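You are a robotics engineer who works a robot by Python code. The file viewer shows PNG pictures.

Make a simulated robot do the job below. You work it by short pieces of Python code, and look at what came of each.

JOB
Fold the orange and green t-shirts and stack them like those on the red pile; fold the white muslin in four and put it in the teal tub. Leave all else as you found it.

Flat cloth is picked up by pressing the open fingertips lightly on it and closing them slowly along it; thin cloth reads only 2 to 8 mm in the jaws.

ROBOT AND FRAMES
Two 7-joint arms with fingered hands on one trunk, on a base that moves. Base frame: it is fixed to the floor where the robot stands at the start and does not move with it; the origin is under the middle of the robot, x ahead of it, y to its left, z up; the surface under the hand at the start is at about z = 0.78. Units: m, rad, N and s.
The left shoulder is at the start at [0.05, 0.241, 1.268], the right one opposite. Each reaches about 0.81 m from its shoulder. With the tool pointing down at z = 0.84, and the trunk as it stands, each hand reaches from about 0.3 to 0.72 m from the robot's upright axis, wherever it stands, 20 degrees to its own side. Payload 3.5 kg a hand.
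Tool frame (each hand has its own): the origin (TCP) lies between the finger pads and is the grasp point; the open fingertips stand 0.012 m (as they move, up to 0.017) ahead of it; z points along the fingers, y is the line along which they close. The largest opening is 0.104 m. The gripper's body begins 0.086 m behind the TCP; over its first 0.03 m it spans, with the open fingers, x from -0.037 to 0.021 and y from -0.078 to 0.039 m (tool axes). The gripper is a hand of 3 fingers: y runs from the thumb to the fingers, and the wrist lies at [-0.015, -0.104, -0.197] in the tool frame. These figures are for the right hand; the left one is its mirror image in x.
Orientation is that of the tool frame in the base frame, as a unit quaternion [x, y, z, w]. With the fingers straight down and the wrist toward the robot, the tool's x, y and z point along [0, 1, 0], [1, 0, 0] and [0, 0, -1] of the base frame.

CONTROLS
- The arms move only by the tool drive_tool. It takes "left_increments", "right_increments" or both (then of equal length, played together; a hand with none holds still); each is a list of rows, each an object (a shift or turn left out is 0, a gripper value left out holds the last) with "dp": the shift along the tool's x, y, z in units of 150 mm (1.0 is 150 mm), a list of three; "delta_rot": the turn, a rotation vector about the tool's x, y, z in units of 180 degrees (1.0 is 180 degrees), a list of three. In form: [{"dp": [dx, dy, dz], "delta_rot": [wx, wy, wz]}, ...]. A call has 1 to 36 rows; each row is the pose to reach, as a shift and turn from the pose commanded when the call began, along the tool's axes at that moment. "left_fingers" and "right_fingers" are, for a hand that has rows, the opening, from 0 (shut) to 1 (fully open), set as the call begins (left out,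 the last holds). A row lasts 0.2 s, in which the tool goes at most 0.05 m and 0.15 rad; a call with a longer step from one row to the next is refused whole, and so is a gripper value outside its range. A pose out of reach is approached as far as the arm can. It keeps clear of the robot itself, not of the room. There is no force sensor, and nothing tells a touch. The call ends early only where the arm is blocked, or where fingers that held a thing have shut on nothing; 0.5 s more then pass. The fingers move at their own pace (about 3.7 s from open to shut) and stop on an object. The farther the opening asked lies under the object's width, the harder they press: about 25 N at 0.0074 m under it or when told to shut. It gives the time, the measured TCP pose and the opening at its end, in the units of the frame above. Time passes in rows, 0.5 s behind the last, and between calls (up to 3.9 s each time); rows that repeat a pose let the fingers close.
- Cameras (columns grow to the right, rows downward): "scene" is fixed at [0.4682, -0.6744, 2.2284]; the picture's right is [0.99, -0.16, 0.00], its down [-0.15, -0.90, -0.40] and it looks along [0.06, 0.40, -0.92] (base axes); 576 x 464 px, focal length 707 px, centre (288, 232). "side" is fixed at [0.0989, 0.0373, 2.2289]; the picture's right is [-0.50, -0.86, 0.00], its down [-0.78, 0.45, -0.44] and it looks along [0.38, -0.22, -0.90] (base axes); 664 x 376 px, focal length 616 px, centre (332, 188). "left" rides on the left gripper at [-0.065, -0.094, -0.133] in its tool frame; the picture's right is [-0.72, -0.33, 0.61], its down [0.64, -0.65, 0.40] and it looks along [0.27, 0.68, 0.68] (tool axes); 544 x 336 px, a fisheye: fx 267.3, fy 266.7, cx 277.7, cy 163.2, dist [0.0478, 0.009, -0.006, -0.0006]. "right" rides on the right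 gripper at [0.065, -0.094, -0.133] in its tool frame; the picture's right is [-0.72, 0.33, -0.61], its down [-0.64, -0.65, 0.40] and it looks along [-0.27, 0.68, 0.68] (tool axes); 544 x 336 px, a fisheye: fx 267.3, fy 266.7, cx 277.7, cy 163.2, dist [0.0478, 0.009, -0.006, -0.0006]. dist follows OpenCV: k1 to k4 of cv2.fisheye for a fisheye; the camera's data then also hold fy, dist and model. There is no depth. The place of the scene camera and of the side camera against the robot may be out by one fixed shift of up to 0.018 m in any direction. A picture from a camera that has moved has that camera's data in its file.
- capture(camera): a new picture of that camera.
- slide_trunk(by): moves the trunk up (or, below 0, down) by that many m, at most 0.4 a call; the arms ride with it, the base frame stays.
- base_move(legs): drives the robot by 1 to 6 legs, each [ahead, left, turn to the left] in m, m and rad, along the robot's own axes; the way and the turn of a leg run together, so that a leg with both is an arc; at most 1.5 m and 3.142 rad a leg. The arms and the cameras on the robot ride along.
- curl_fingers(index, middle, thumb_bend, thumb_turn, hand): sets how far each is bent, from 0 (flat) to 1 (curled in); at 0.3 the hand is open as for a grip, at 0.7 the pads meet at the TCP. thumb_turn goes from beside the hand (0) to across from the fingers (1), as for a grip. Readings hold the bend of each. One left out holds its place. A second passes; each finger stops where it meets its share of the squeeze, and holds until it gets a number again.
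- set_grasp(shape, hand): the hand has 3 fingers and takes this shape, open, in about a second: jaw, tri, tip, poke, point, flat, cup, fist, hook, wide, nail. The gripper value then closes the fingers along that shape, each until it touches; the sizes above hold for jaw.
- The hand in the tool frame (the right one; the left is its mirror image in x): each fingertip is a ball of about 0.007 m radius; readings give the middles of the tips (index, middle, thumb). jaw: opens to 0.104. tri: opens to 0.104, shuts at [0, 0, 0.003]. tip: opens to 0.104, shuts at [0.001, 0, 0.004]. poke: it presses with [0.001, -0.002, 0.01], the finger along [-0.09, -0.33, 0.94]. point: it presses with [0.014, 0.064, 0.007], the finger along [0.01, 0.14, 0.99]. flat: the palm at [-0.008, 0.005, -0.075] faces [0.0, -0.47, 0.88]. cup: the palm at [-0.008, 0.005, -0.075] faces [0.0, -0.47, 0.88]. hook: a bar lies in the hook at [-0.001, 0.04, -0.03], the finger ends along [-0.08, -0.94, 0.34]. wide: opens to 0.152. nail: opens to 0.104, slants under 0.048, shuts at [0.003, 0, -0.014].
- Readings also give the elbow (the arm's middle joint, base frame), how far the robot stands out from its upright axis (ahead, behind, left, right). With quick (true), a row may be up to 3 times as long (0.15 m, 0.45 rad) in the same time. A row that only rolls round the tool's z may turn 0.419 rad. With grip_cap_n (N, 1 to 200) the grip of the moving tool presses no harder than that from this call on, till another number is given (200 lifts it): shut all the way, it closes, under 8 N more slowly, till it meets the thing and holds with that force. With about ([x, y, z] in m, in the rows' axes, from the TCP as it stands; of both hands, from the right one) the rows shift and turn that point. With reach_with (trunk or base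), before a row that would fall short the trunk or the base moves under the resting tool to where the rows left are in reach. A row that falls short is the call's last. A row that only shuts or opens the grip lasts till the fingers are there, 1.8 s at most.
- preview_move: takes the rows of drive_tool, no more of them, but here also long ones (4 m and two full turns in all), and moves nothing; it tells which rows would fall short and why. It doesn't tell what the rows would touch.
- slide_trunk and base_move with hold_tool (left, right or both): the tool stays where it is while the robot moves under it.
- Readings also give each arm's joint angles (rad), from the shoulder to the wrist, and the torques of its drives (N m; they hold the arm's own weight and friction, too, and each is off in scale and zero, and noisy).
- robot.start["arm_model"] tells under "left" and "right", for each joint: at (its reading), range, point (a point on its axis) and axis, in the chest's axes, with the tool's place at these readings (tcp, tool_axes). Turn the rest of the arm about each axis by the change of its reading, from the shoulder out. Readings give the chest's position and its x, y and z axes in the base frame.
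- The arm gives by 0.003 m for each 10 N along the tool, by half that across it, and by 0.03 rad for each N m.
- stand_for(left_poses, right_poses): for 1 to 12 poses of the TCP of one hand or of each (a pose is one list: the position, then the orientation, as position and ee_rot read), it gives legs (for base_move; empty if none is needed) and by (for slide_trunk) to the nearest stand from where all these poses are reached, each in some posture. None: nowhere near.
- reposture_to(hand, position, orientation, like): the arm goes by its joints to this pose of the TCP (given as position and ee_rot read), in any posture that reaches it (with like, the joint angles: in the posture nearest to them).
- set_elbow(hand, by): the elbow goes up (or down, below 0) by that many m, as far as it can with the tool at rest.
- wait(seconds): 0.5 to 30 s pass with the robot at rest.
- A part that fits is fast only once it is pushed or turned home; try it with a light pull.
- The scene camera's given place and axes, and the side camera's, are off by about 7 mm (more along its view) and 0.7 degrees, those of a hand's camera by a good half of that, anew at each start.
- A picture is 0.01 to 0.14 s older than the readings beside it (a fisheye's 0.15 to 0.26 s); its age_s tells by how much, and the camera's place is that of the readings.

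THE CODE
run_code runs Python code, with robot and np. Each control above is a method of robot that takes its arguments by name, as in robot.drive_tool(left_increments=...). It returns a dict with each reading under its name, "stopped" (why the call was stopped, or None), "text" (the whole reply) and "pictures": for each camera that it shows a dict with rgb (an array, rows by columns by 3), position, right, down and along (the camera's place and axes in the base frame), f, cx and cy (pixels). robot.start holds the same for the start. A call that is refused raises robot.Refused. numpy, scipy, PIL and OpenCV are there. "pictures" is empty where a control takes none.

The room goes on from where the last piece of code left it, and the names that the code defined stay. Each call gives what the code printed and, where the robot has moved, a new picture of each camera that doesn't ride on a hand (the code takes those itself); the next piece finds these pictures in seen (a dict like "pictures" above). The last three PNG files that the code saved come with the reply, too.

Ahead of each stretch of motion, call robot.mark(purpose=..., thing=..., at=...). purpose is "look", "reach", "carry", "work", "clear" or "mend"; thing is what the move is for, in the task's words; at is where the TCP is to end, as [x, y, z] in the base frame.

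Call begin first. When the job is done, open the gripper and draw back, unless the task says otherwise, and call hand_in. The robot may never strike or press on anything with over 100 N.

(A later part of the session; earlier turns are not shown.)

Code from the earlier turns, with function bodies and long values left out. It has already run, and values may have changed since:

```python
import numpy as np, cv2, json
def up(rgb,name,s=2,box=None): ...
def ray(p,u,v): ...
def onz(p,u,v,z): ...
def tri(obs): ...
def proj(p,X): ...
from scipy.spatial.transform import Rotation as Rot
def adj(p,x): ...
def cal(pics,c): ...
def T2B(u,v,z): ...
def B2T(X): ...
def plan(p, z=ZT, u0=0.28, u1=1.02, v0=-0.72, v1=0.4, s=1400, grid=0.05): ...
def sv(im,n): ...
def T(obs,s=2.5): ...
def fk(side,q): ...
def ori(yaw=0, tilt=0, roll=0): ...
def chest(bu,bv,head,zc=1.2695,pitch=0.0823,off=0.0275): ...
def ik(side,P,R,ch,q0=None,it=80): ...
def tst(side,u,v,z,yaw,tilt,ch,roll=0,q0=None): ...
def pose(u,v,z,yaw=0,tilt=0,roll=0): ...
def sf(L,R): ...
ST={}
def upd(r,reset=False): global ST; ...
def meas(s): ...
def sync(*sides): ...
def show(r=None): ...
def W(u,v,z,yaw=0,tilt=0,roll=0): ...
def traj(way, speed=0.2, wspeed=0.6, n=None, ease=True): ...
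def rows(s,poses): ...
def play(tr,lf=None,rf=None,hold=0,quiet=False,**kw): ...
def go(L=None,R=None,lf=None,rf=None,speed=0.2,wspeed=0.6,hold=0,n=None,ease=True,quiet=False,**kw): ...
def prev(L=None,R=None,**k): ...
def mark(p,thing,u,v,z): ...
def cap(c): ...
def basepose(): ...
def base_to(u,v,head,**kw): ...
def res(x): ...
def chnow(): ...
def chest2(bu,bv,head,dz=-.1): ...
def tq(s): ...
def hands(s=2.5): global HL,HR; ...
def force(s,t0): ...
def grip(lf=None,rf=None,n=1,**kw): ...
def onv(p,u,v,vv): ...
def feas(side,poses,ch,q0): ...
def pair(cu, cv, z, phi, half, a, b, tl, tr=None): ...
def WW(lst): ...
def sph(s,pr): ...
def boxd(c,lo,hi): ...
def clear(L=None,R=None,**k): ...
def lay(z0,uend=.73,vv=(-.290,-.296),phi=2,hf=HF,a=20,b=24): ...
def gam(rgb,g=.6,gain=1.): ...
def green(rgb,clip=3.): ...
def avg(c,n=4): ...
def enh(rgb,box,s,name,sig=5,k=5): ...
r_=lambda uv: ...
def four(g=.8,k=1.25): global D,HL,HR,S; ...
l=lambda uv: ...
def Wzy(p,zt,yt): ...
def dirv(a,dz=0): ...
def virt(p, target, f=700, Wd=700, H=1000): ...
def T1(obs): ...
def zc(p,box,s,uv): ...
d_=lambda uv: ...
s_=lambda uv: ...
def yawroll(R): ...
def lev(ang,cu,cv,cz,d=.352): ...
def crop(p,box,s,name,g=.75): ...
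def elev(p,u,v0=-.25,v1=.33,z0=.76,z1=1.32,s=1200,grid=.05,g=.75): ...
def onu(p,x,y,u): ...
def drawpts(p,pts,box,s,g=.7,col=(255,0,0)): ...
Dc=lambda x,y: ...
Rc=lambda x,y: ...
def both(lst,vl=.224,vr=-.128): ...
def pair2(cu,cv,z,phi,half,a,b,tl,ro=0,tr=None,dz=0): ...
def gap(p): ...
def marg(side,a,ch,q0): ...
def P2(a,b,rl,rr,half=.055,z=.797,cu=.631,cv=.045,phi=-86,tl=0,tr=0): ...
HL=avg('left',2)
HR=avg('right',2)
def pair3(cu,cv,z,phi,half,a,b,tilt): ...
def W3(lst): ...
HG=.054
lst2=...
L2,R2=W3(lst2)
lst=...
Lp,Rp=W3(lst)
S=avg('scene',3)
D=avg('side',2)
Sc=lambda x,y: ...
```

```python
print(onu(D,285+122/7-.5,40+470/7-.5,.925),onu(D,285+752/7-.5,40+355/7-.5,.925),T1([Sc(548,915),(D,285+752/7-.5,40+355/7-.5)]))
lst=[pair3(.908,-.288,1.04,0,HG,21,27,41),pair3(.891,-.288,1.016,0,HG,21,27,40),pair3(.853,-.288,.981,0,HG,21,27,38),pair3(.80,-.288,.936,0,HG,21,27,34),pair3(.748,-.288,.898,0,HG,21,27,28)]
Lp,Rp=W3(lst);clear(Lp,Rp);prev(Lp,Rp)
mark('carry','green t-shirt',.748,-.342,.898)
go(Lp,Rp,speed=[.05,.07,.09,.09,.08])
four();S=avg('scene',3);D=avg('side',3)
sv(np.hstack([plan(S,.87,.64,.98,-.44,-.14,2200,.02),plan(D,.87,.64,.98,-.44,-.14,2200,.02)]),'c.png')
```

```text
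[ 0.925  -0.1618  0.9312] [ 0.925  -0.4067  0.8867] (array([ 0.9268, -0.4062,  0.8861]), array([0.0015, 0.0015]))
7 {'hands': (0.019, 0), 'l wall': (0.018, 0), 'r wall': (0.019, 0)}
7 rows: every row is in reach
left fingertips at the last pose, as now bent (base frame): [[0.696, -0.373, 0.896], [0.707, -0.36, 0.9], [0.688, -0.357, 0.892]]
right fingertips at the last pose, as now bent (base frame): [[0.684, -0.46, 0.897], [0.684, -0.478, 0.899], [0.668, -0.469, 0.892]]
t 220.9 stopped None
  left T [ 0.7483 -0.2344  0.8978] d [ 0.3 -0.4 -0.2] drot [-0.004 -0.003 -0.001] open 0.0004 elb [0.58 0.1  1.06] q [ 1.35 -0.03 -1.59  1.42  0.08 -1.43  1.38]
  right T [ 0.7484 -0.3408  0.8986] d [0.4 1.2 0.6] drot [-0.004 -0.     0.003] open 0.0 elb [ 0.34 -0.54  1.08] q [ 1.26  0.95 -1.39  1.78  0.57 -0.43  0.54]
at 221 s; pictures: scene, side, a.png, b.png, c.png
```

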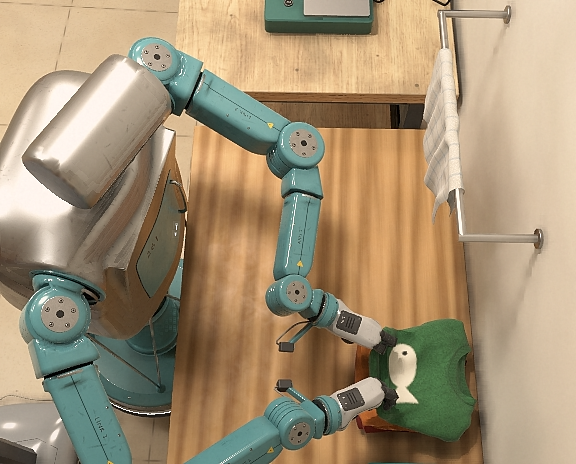

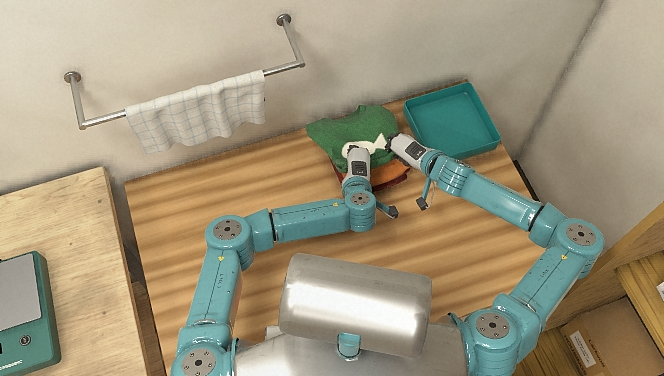

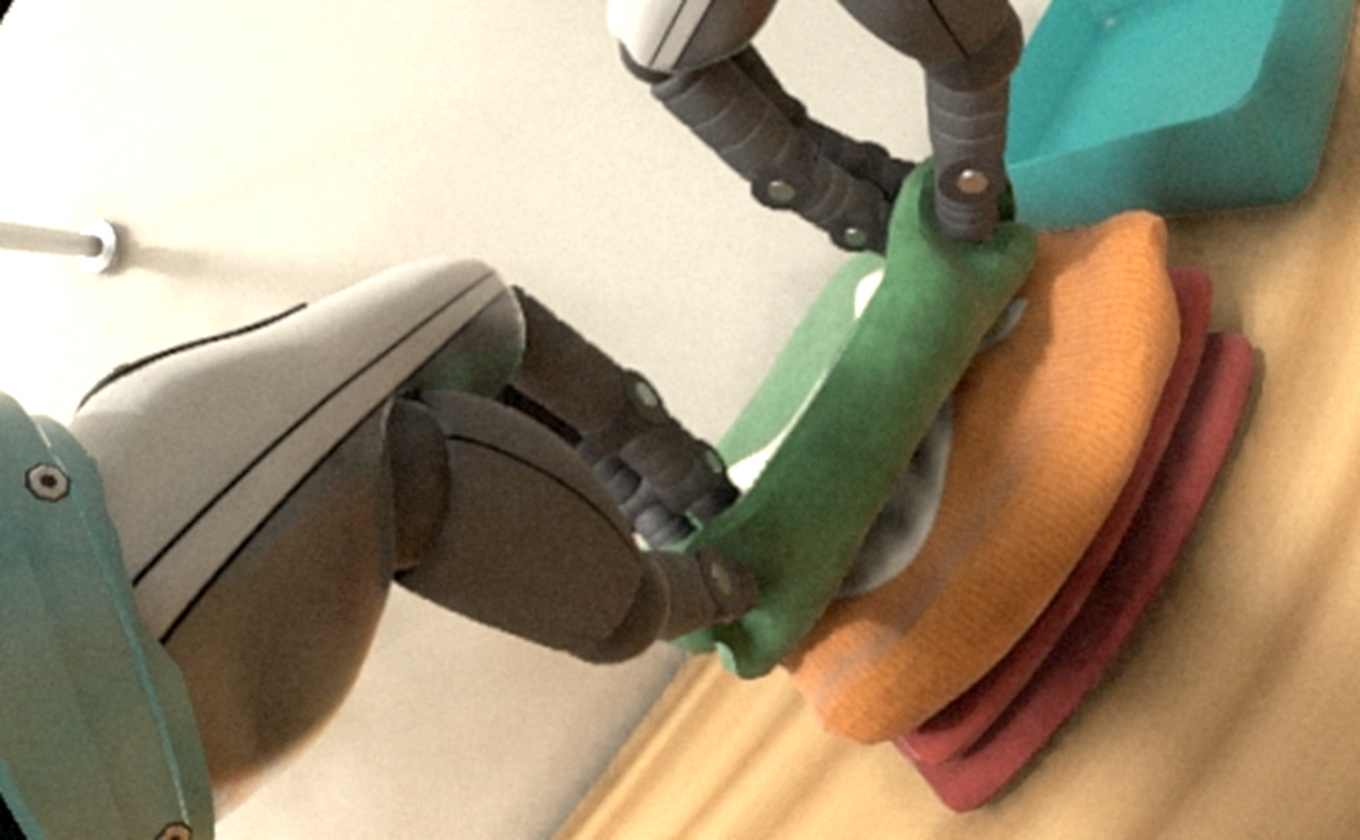

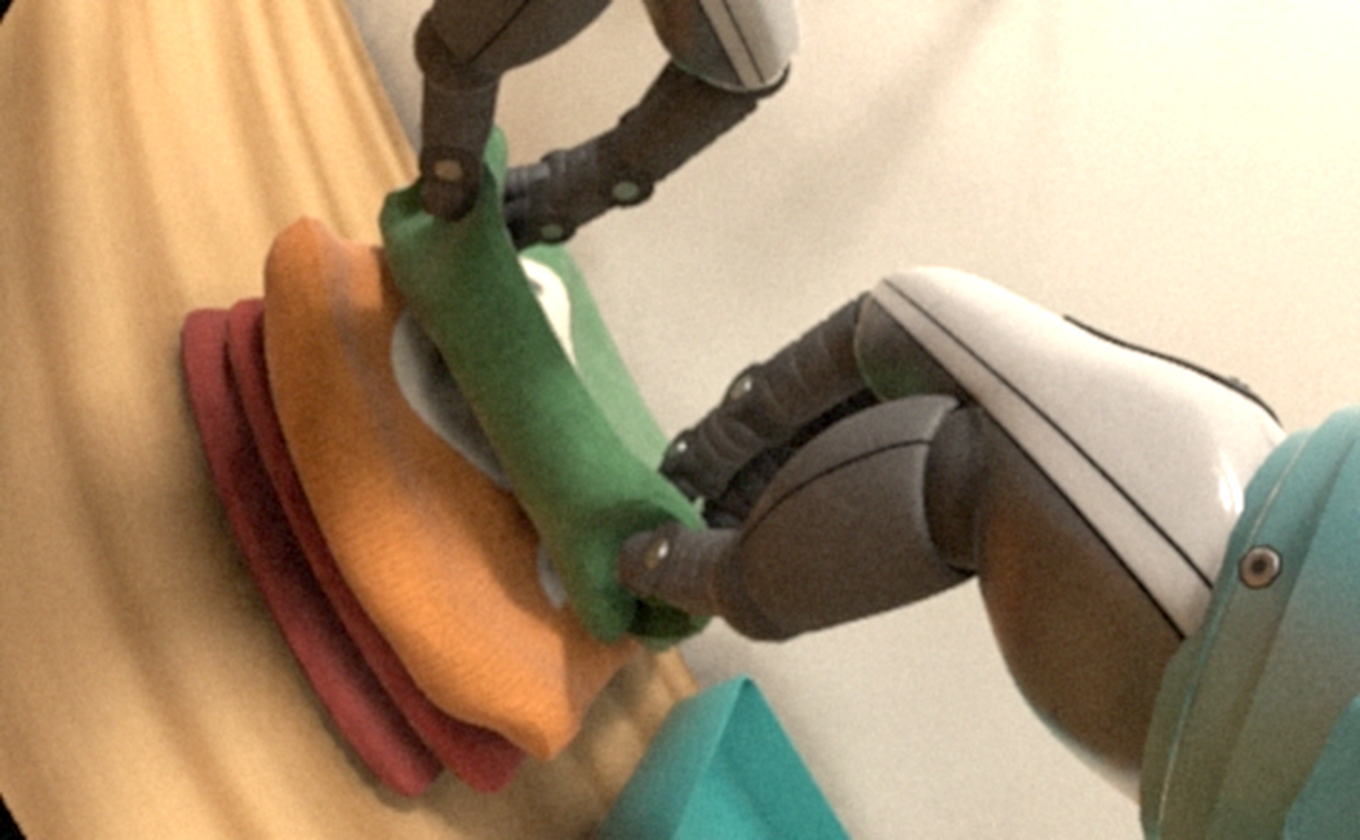

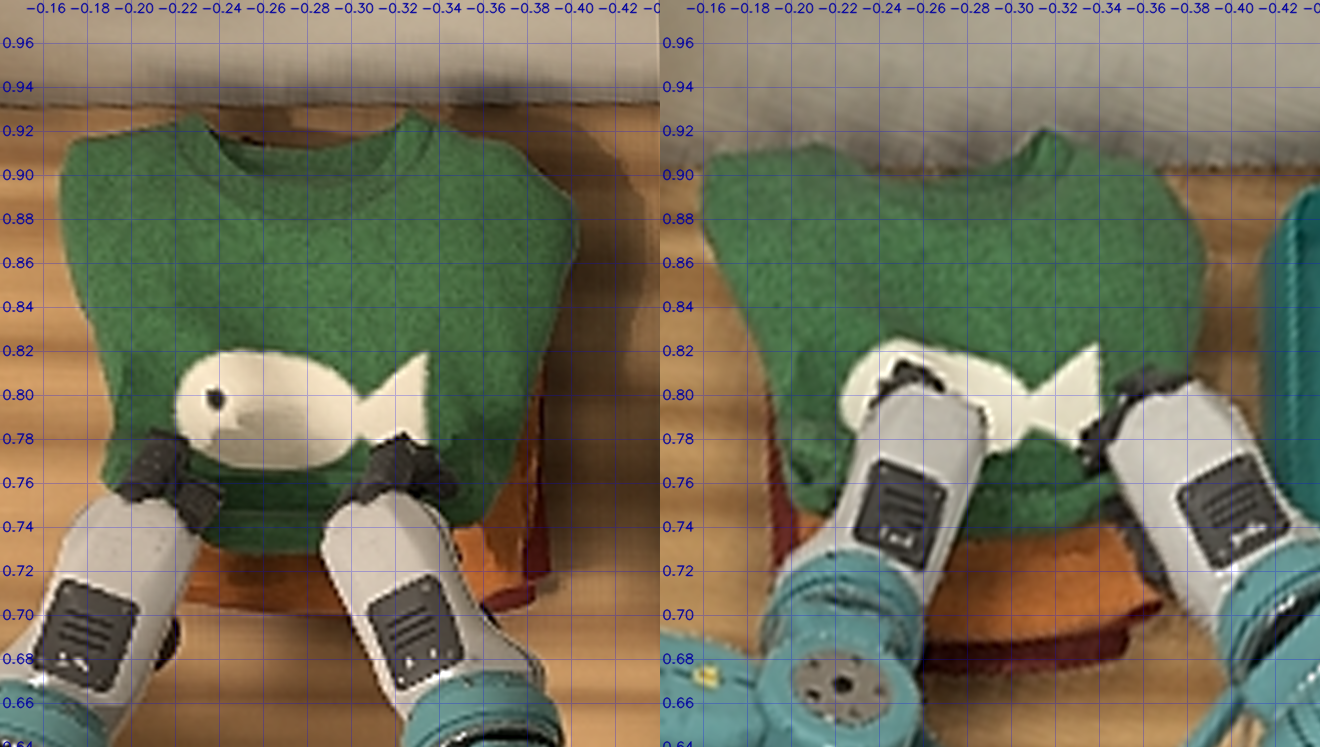

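```python
print(ST['trunk travel left (down, up)'], ST['stands out'])
lst=[pair3(.732,-.289,.889,0,HG,20,27,33),pair3(.719,-.29,.882,0,HG,19,27,40)]
Lp,Rp=W3(lst);clear(Lp,Rp)
mark('carry','green t-shirt',.719,-.344,.882)
go(Lp,Rp,speed=.05,wspeed=.35,quiet=True)
mark('clear','green t-shirt',.68,-.36,.93)
Lp,Rp=W3([pair3(.716,-.29,.886,0,HG,19,27,40),pair3(.711,-.29,.892,0,HG,19,27,40)])
go(Lp,Rp,lf=.32,rf=.32,n=5,ease=False,quiet=True)
Lp,Rp=W3([pair3(.69,-.29,.912,0,.058,19,27,39),pair3(.68,-.288,.945,0,.09,22,26,36)]);clear(Lp,Rp)
go(Lp,Rp,speed=.1)
four();S=avg('scene',3);D=avg('side',3)
sv(np.hstack([plan(S,.875,.64,.98,-.44,-.14,2200,.02),plan(D,.875,.64,.98,-.44,-.14,2200,.02)]),'c.png')
```

```text
[-0.264, 0.49] [0.64, 0.24, 0.3, 0.54]
3 {'hands': (0.015, 2)}
3 {'hands': (0.022, 0)}
t 225.2 stopped None
  left T [ 0.6794 -0.1972  0.9453] d [-0.6  0.8  0.3] drot [ 0.002 -0.003  0.001] open 0.0338 elb [0.57 0.12 1.02] q [ 1.2   0.04 -1.5   1.84 -0.2  -1.76  1.22]
  right T [ 0.6795 -0.3777  0.9457] d [-0.5  0.3  0.7] drot [-0.003  0.001  0.002] open 0.0346 elb [ 0.25 -0.57  1.09] q [ 0.98  1.24 -1.11  2.08  0.35 -0.36  0.69]
at 225 s; pictures: scene, side, a.png, b.png, c.png
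```

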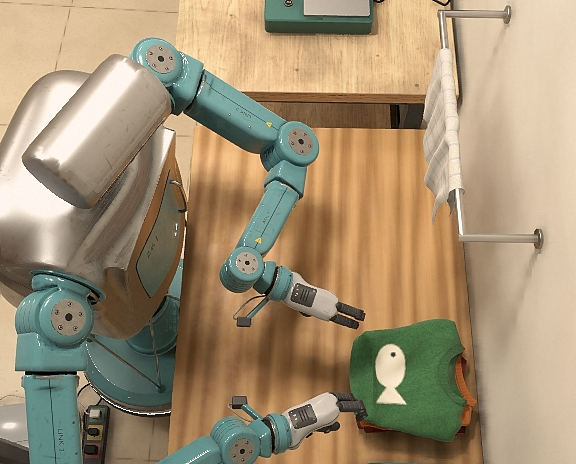

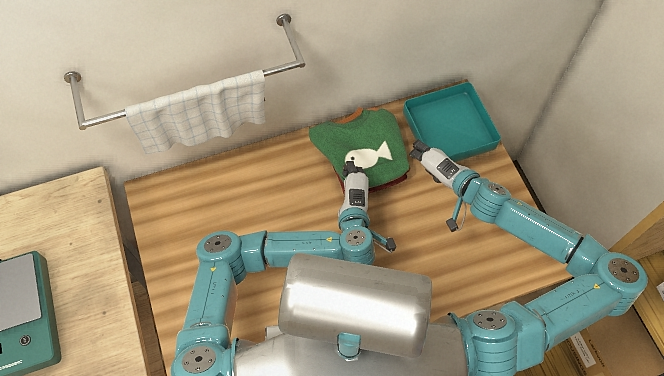

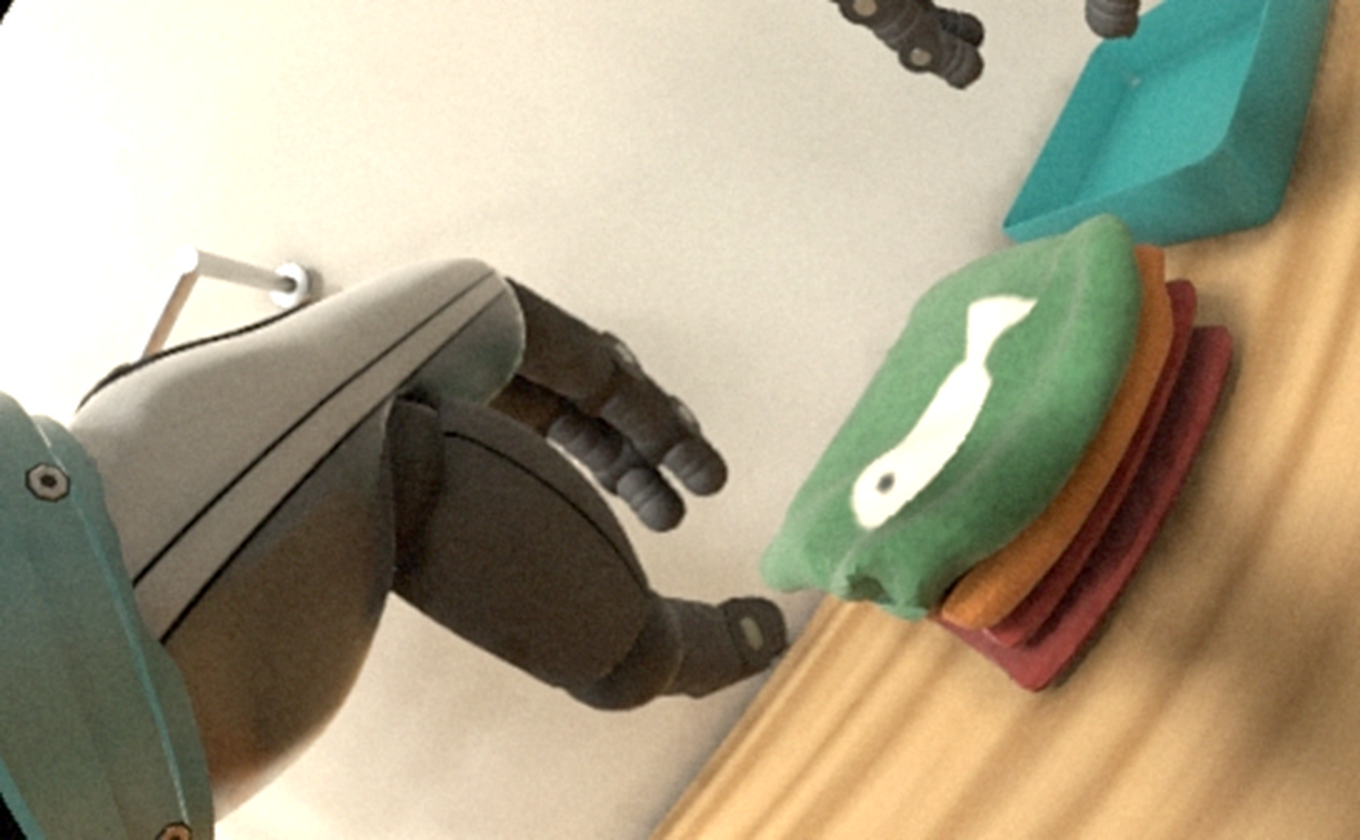

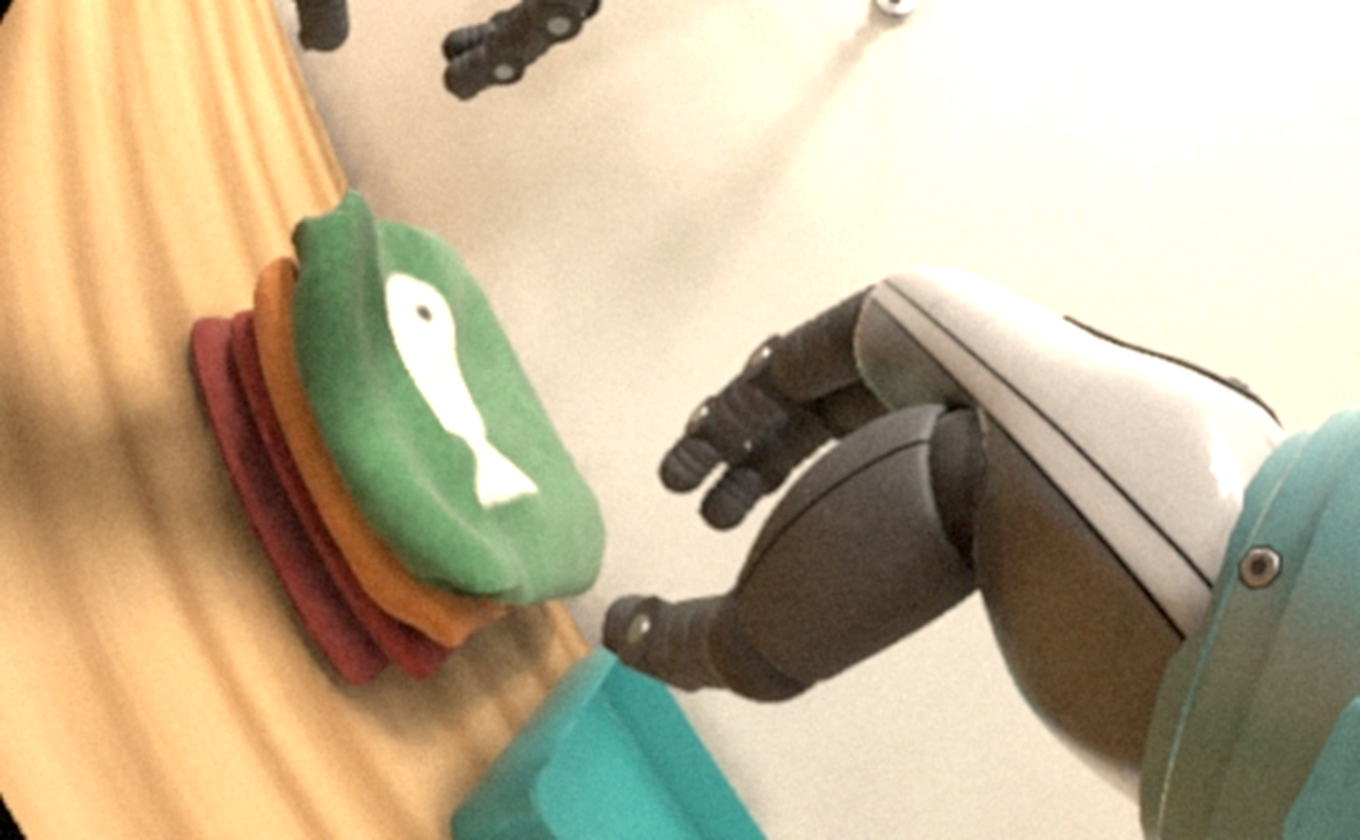

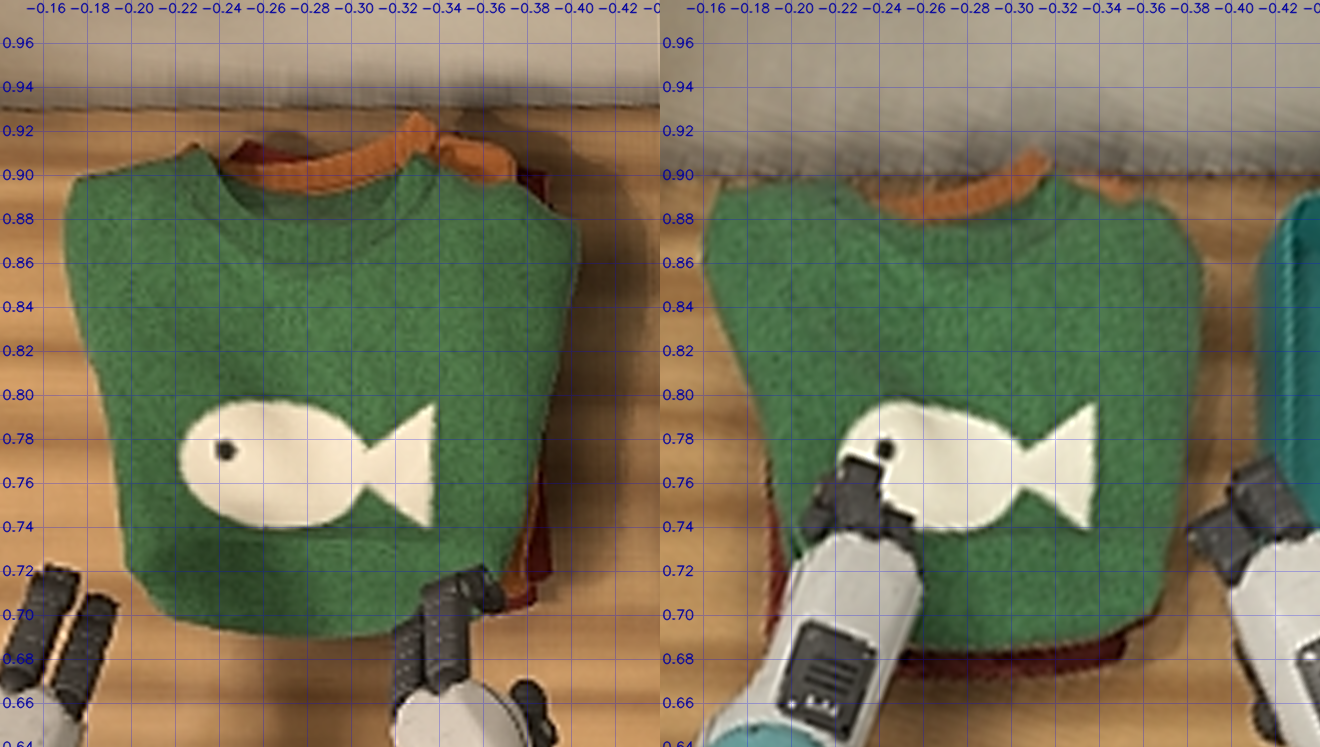

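```python
Sx=lambda x,y:T2B(.98-y/2200,-.14-x/2200,.875)
def pS(x,y): q=proj(S,Sx(x,y))[0];return (S,q[0],q[1])
def pD(x,y): q=proj(D,Sx(x-660,y))[0];return (D,q[0],q[1])
for n,a,b in[('L shoulder corner',(77,180),(724,186)),('L collar tip',(200,148),(830,176)),('R collar tip',(414,153),(1055,176)),('eye',(226,451),(885,449)),('tail far',(434,403),(1097,402)),('R shoulder',(579,235),(1198,250)),('L bulge',(64,235),(702,255))]:
    print(n,T1([pS(*a),pD(*b)]))
print(basepose(),ST['chest position'])
for dz in(-.1,-.18,-.25):
  for hd in(-12.7,-18):
    ch=chest2(.19,-.02,hd,dz)
    for yw,tl in((25,35),(40,35),(30,45)):
        o=[]
        for s,v,y_ in(('left',-.14,-yw),('left',-.215,-yw),('right',-.425,yw),('right',-.36,yw)):
            e,m,q,pts=marg(s,(.865,v,.868,y_,tl,0),ch,ST[s+'_joint angles']);o.append('%.3f/%.2f'%(e,q[3]))
        print(dz,hd,yw,tl,o)
crop(S,(410,310,490,450),8,'a.png',.7)
```

```text
L shoulder corner (array([ 0.9014, -0.1712,  0.8639]), array([0.0007, 0.0007]))
L collar tip (array([ 0.92  , -0.2232,  0.8427]), array([0.0008, 0.0008]))
R collar tip (array([ 0.9148, -0.325 ,  0.8524]), array([0.0014, 0.0014]))
eye (array([ 0.7754, -0.2425,  0.8751]), array([0.0005, 0.0005]))
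tail far (array([ 0.7963, -0.3379,  0.8772]), array([0.0002, 0.0002]))
R shoulder (array([ 0.883 , -0.3969,  0.8412]), array([0.003, 0.003]))
L bulge (array([ 0.8778, -0.1624,  0.8517]), array([0.0005, 0.0005]))
(np.float64(0.19050245993635875), np.float64(-0.02060953076118024), np.float64(-12.740199143772177)) [0.2353, -0.079, 1.1701]
-0.1 -12.7 25 35 ['0.000/1.37', '0.000/1.08', '0.000/0.51', '0.000/0.87']
-0.1 -12.7 40 35 ['0.000/1.33', '0.000/1.08', '0.035/0.15', '0.012/0.10']
-0.1 -12.7 30 45 ['0.000/1.35', '0.000/1.09', '0.013/0.35', '0.000/0.63']
-0.1 -18 25 35 ['0.000/1.50', '0.000/1.24', '0.013/0.35', '0.000/0.61']
-0.1 -18 40 35 ['0.000/1.46', '0.000/1.24', '0.052/0.16', '0.029/0.12']
-0.1 -18 30 45 ['0.000/1.47', '0.000/1.24', '0.031/0.35', '0.005/0.36']
-0.18 -12.7 25 35 ['0.000/1.64', '0.000/1.39', '0.000/1.04', '0.000/1.25']
-0.18 -12.7 40 35 ['0.000/1.61', '0.000/1.40', '0.000/0.46', '0.000/0.89']
-0.18 -12.7 30 45 ['0.000/1.66', '0.000/1.43', '0.000/0.89', '0.000/1.14']
-0.18 -18 25 35 ['0.000/1.76', '0.000/1.53', '0.000/0.86', '0.000/1.09']
-0.18 -18 40 35 ['0.000/1.73', '0.000/1.53', '0.014/0.05', '0.000/0.64']
-0.18 -18 30 45 ['0.000/1.77', '0.000/1.56', '0.000/0.67', '0.000/0.98']
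-0.25 -12.7 25 35 ['0.000/1.80', '0.000/1.56', '0.000/1.27', '0.000/1.44']
-0.25 -12.7 40 35 ['0.000/1.77', '0.000/1.57', '0.000/0.88', '0.000/1.15']
-0.25 -12.7 30 45 ['0.000/1.84', '0.000/1.63', '0.000/1.18', '0.000/1.38']
-0.25 -18 25 35 ['0.000/1.91', '0.000/1.69', '0.000/1.13', '0.000/1.31']
-0.25 -18 40 35 ['0.000/1.89', '0.000/1.70', '0.000/0.66', '0.000/0.98']
-0.25 -18 30 45 ['0.000/1.95', '0.000/1.75', '0.000/1.04', '0.000/1.25']
at 225 s; pictures: a.png
```

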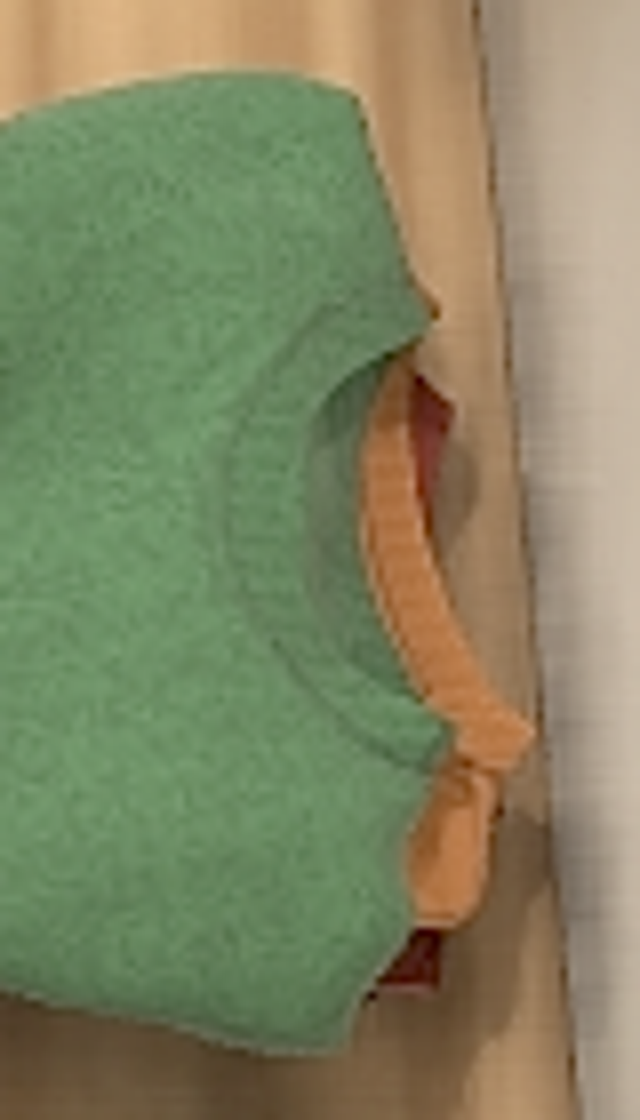

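```python
ch=chnow()
for yw,tl in((15,25),(18,28),(10,25)):
    print(yw,tl,[('%.3f/%.2f'%(lambda r_:(r_[0],r_[2][3]))(marg(s,(.868,v,.856,y_,tl,0),ch,ST[s+'_joint angles']))) for s,v,y_ in(('left',-.135,-yw),('left',-.215,-yw),('right',-.425,yw),('right',-.37,yw))])
Lp=[W(.78,-.145,.92,-22,32),W(.865,-.128,.872,-20,28)];Rp=[W(.78,-.42,.925,20,32),W(.862,-.426,.878,15,28)]
clear(Lp,Rp);prev(Lp,Rp)
mark('mend','green t-shirt',.865,-.128,.872)
go(Lp,Rp,lf=.05,rf=.05,speed=[.13,.1])
four();S=avg('scene',2);D=avg('side',2)
```

```text
15 25 ['0.000/1.28', '0.000/0.90', '0.000/0.77', '0.000/0.96']
18 28 ['0.000/1.31', '0.000/0.96', '0.000/0.71', '0.000/0.92']
10 25 ['0.000/1.25', '0.000/0.84', '0.000/0.87', '0.000/1.03']
7 {'l muslin': (0.039, 6), 'l wall': (0.054, 6), 'r wall': (0.056, 6)}
7 rows: every row is in reach
left fingertips at the last pose, as now bent (base frame): [[0.844, -0.297, 0.88], [0.853, -0.283, 0.88], [0.81, -0.27, 0.858]]
right fingertips at the last pose, as now bent (base frame): [[0.793, -0.566, 0.886], [0.794, -0.583, 0.886], [0.75, -0.575, 0.864]]
t 227.9 stopped None
  left T [ 0.8647 -0.1275  0.8726] d [-0.3  0.5  0.6] drot [-0.005  0.001 -0.001] open 0.0043 elb [0.58 0.21 1.02] q [ 1.21  0.32 -1.35  1.4   0.01 -0.95  1.31]
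  right T [ 0.861  -0.4254  0.8784] d [-1.   0.6  0.4] drot [-0.002  0.001  0.001] open 0.004 elb [ 0.45 -0.47  1.14] q [ 1.72  0.54 -2.3   0.92  1.01  0.26  0.93]
at 228 s; pictures: scene, side, a.png, b.png
```

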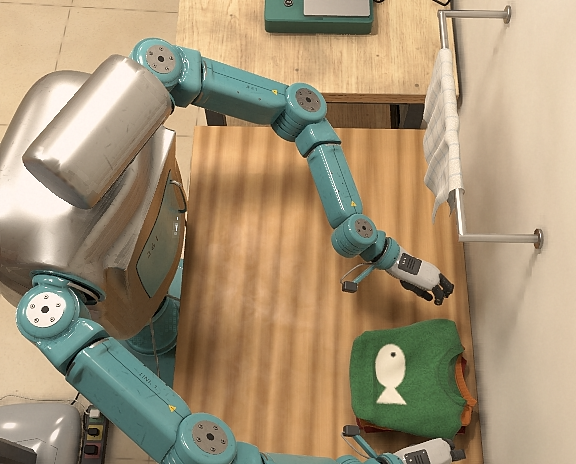

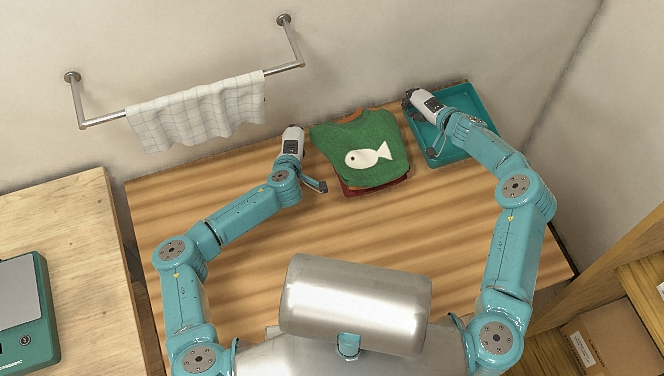

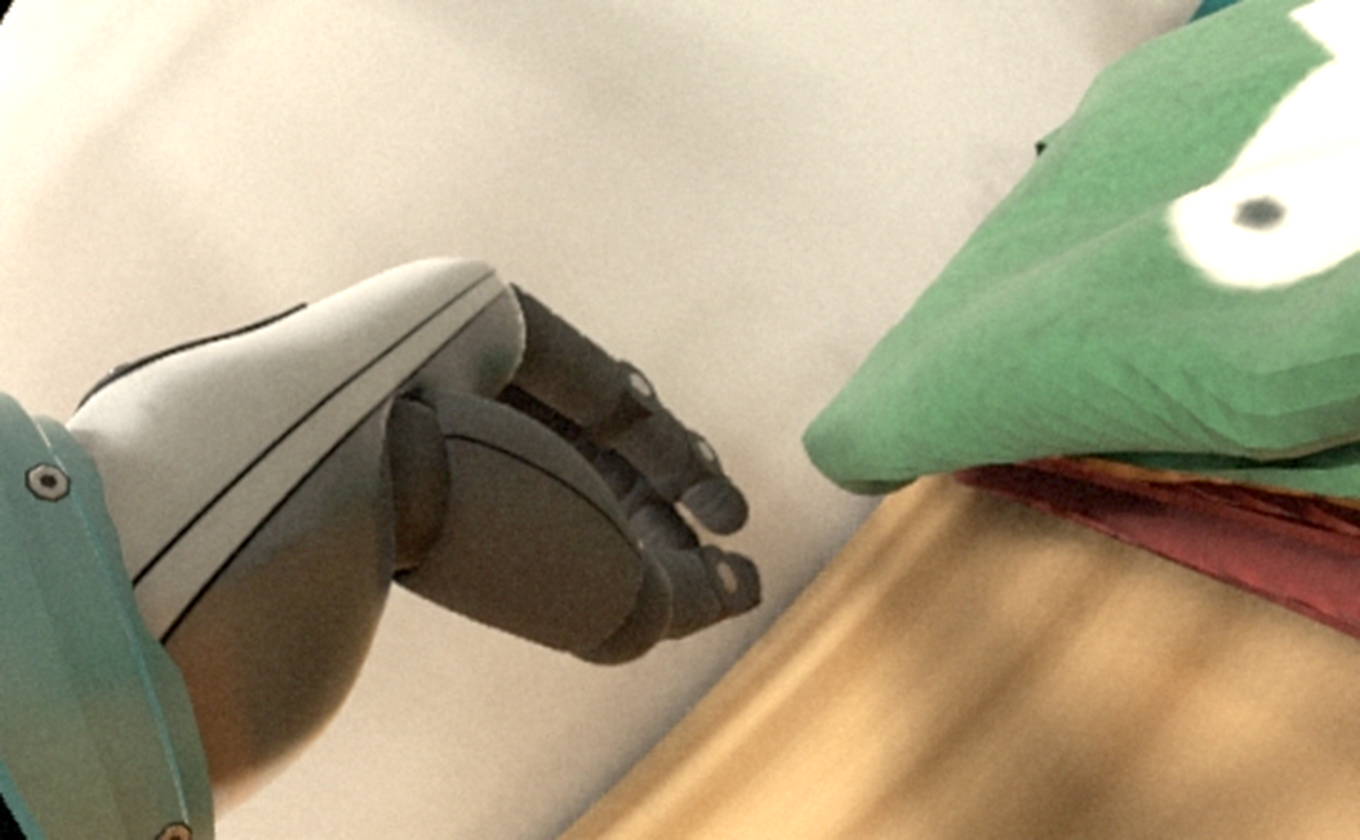

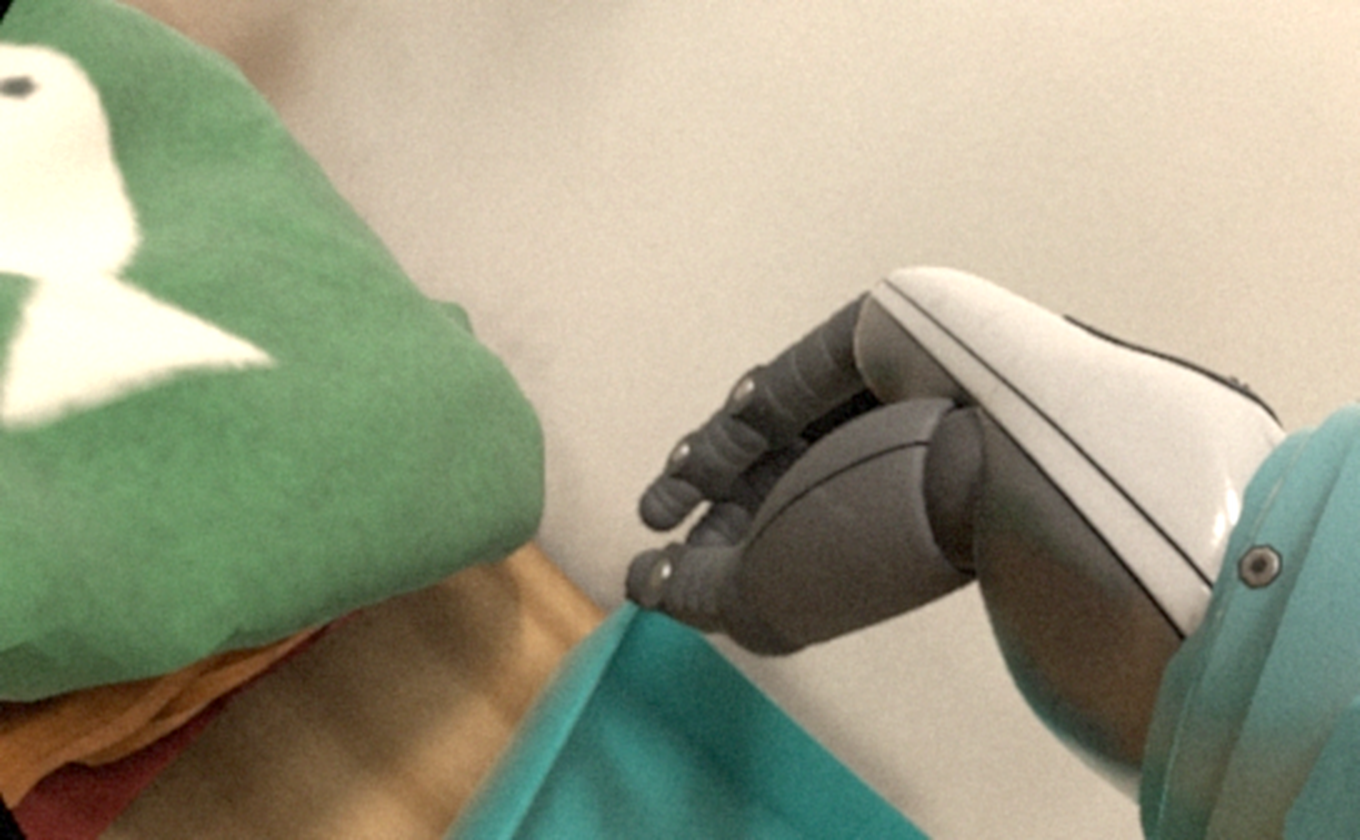

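```python
for u in(.865,.88,.895):
    print(u,'L',[onu(HL,x/2.5-.5,y/2.5-.5,u)[1:].round(3) for x,y in((803,440),(870,495),(850,375))],'R',[onu(HR,x/2.5-.5,y/2.5-.5,u)[1:].round(3) for x,y in((545,470),(520,550),(490,355))])
print('tub corner',T1([(HR,637/2.5-.5,600/2.5-.5),(D,404,99.5)]))
sv(np.hstack([elev(HL,.88,-.32,-.08,.78,.94,2800,.02),elev(HR,.88,-.48,-.24,.78,.94,2800,.02)]),'c.png')
```

```text
0.865 L [array([-0.165,  0.871]), array([-0.167,  0.844]), array([-0.186,  0.874])] R [array([-0.387,  0.862]), array([-0.398,  0.836]), array([-0.353,  0.874])]
0.88 L [array([-0.167,  0.864]), array([-0.17 ,  0.835]), array([-0.191,  0.867])] R [array([-0.386,  0.853]), array([-0.398,  0.826]), array([-0.349,  0.867])]
0.895 L [array([-0.169,  0.858]), array([-0.172,  0.825]), array([-0.195,  0.86 ])] R [array([-0.385,  0.845]), array([-0.398,  0.815]), array([-0.345,  0.859])]
tub corner (array([ 0.9297, -0.448 ,  0.8152]), array([0.0026, 0.0026]))
at 228 s; pictures: c.png
```

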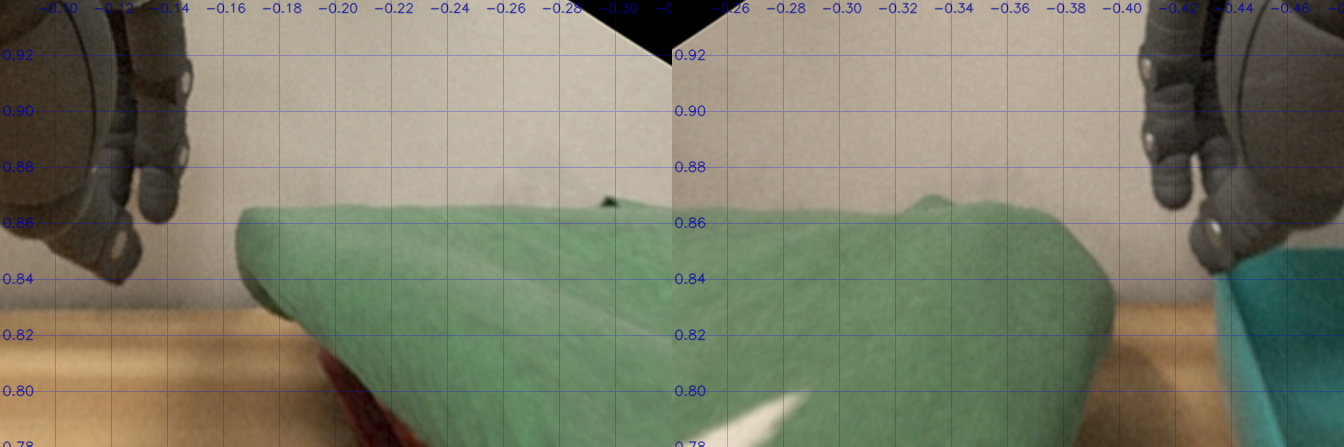

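```python
Lp=[W(.868,-.148,.856,-20,28),W(.868,-.18,.853,-20,28),W(.868,-.207,.853,-20,28)]
Rp=[W(.864,-.417,.853,15,28),W(.865,-.396,.850,15,28),W(.865,-.376,.851,15,28)]
clear(Lp,Rp)
mark('mend','green t-shirt',.868,-.207,.853)
go(Lp,Rp,speed=[.06,.04,.04])
four();S=avg('scene',2);D=avg('side',2)
sv(np.hstack([plan(S,.86,.64,.98,-.44,-.14,2200,.02),plan(D,.86,.64,.98,-.44,-.14,2200,.02)]),'c.png')
```

```text
4 {'l muslin': (0.049, 0), 'l wall': (0.051, 1), 'r wall': (0.053, 2)}
t 230.6 stopped None
  left T [ 0.8679 -0.2065  0.8534] d [-0.1  0.5  0.4] drot [-0.003  0.    -0.001] open 0.0043 elb [0.57 0.12 1.02] q [ 1.21  0.02 -1.34  1.02 -0.07 -0.86  1.32]
  right T [ 0.8645 -0.3765  0.8517] d [-0.5 -0.5  0.7] drot [-0.002  0.001  0.001] open 0.004 elb [ 0.44 -0.46  1.1 ] q [ 1.54  0.55 -1.96  0.98  1.04  0.08  0.65]
at 231 s; pictures: scene, side, a.png, b.png, c.png
```

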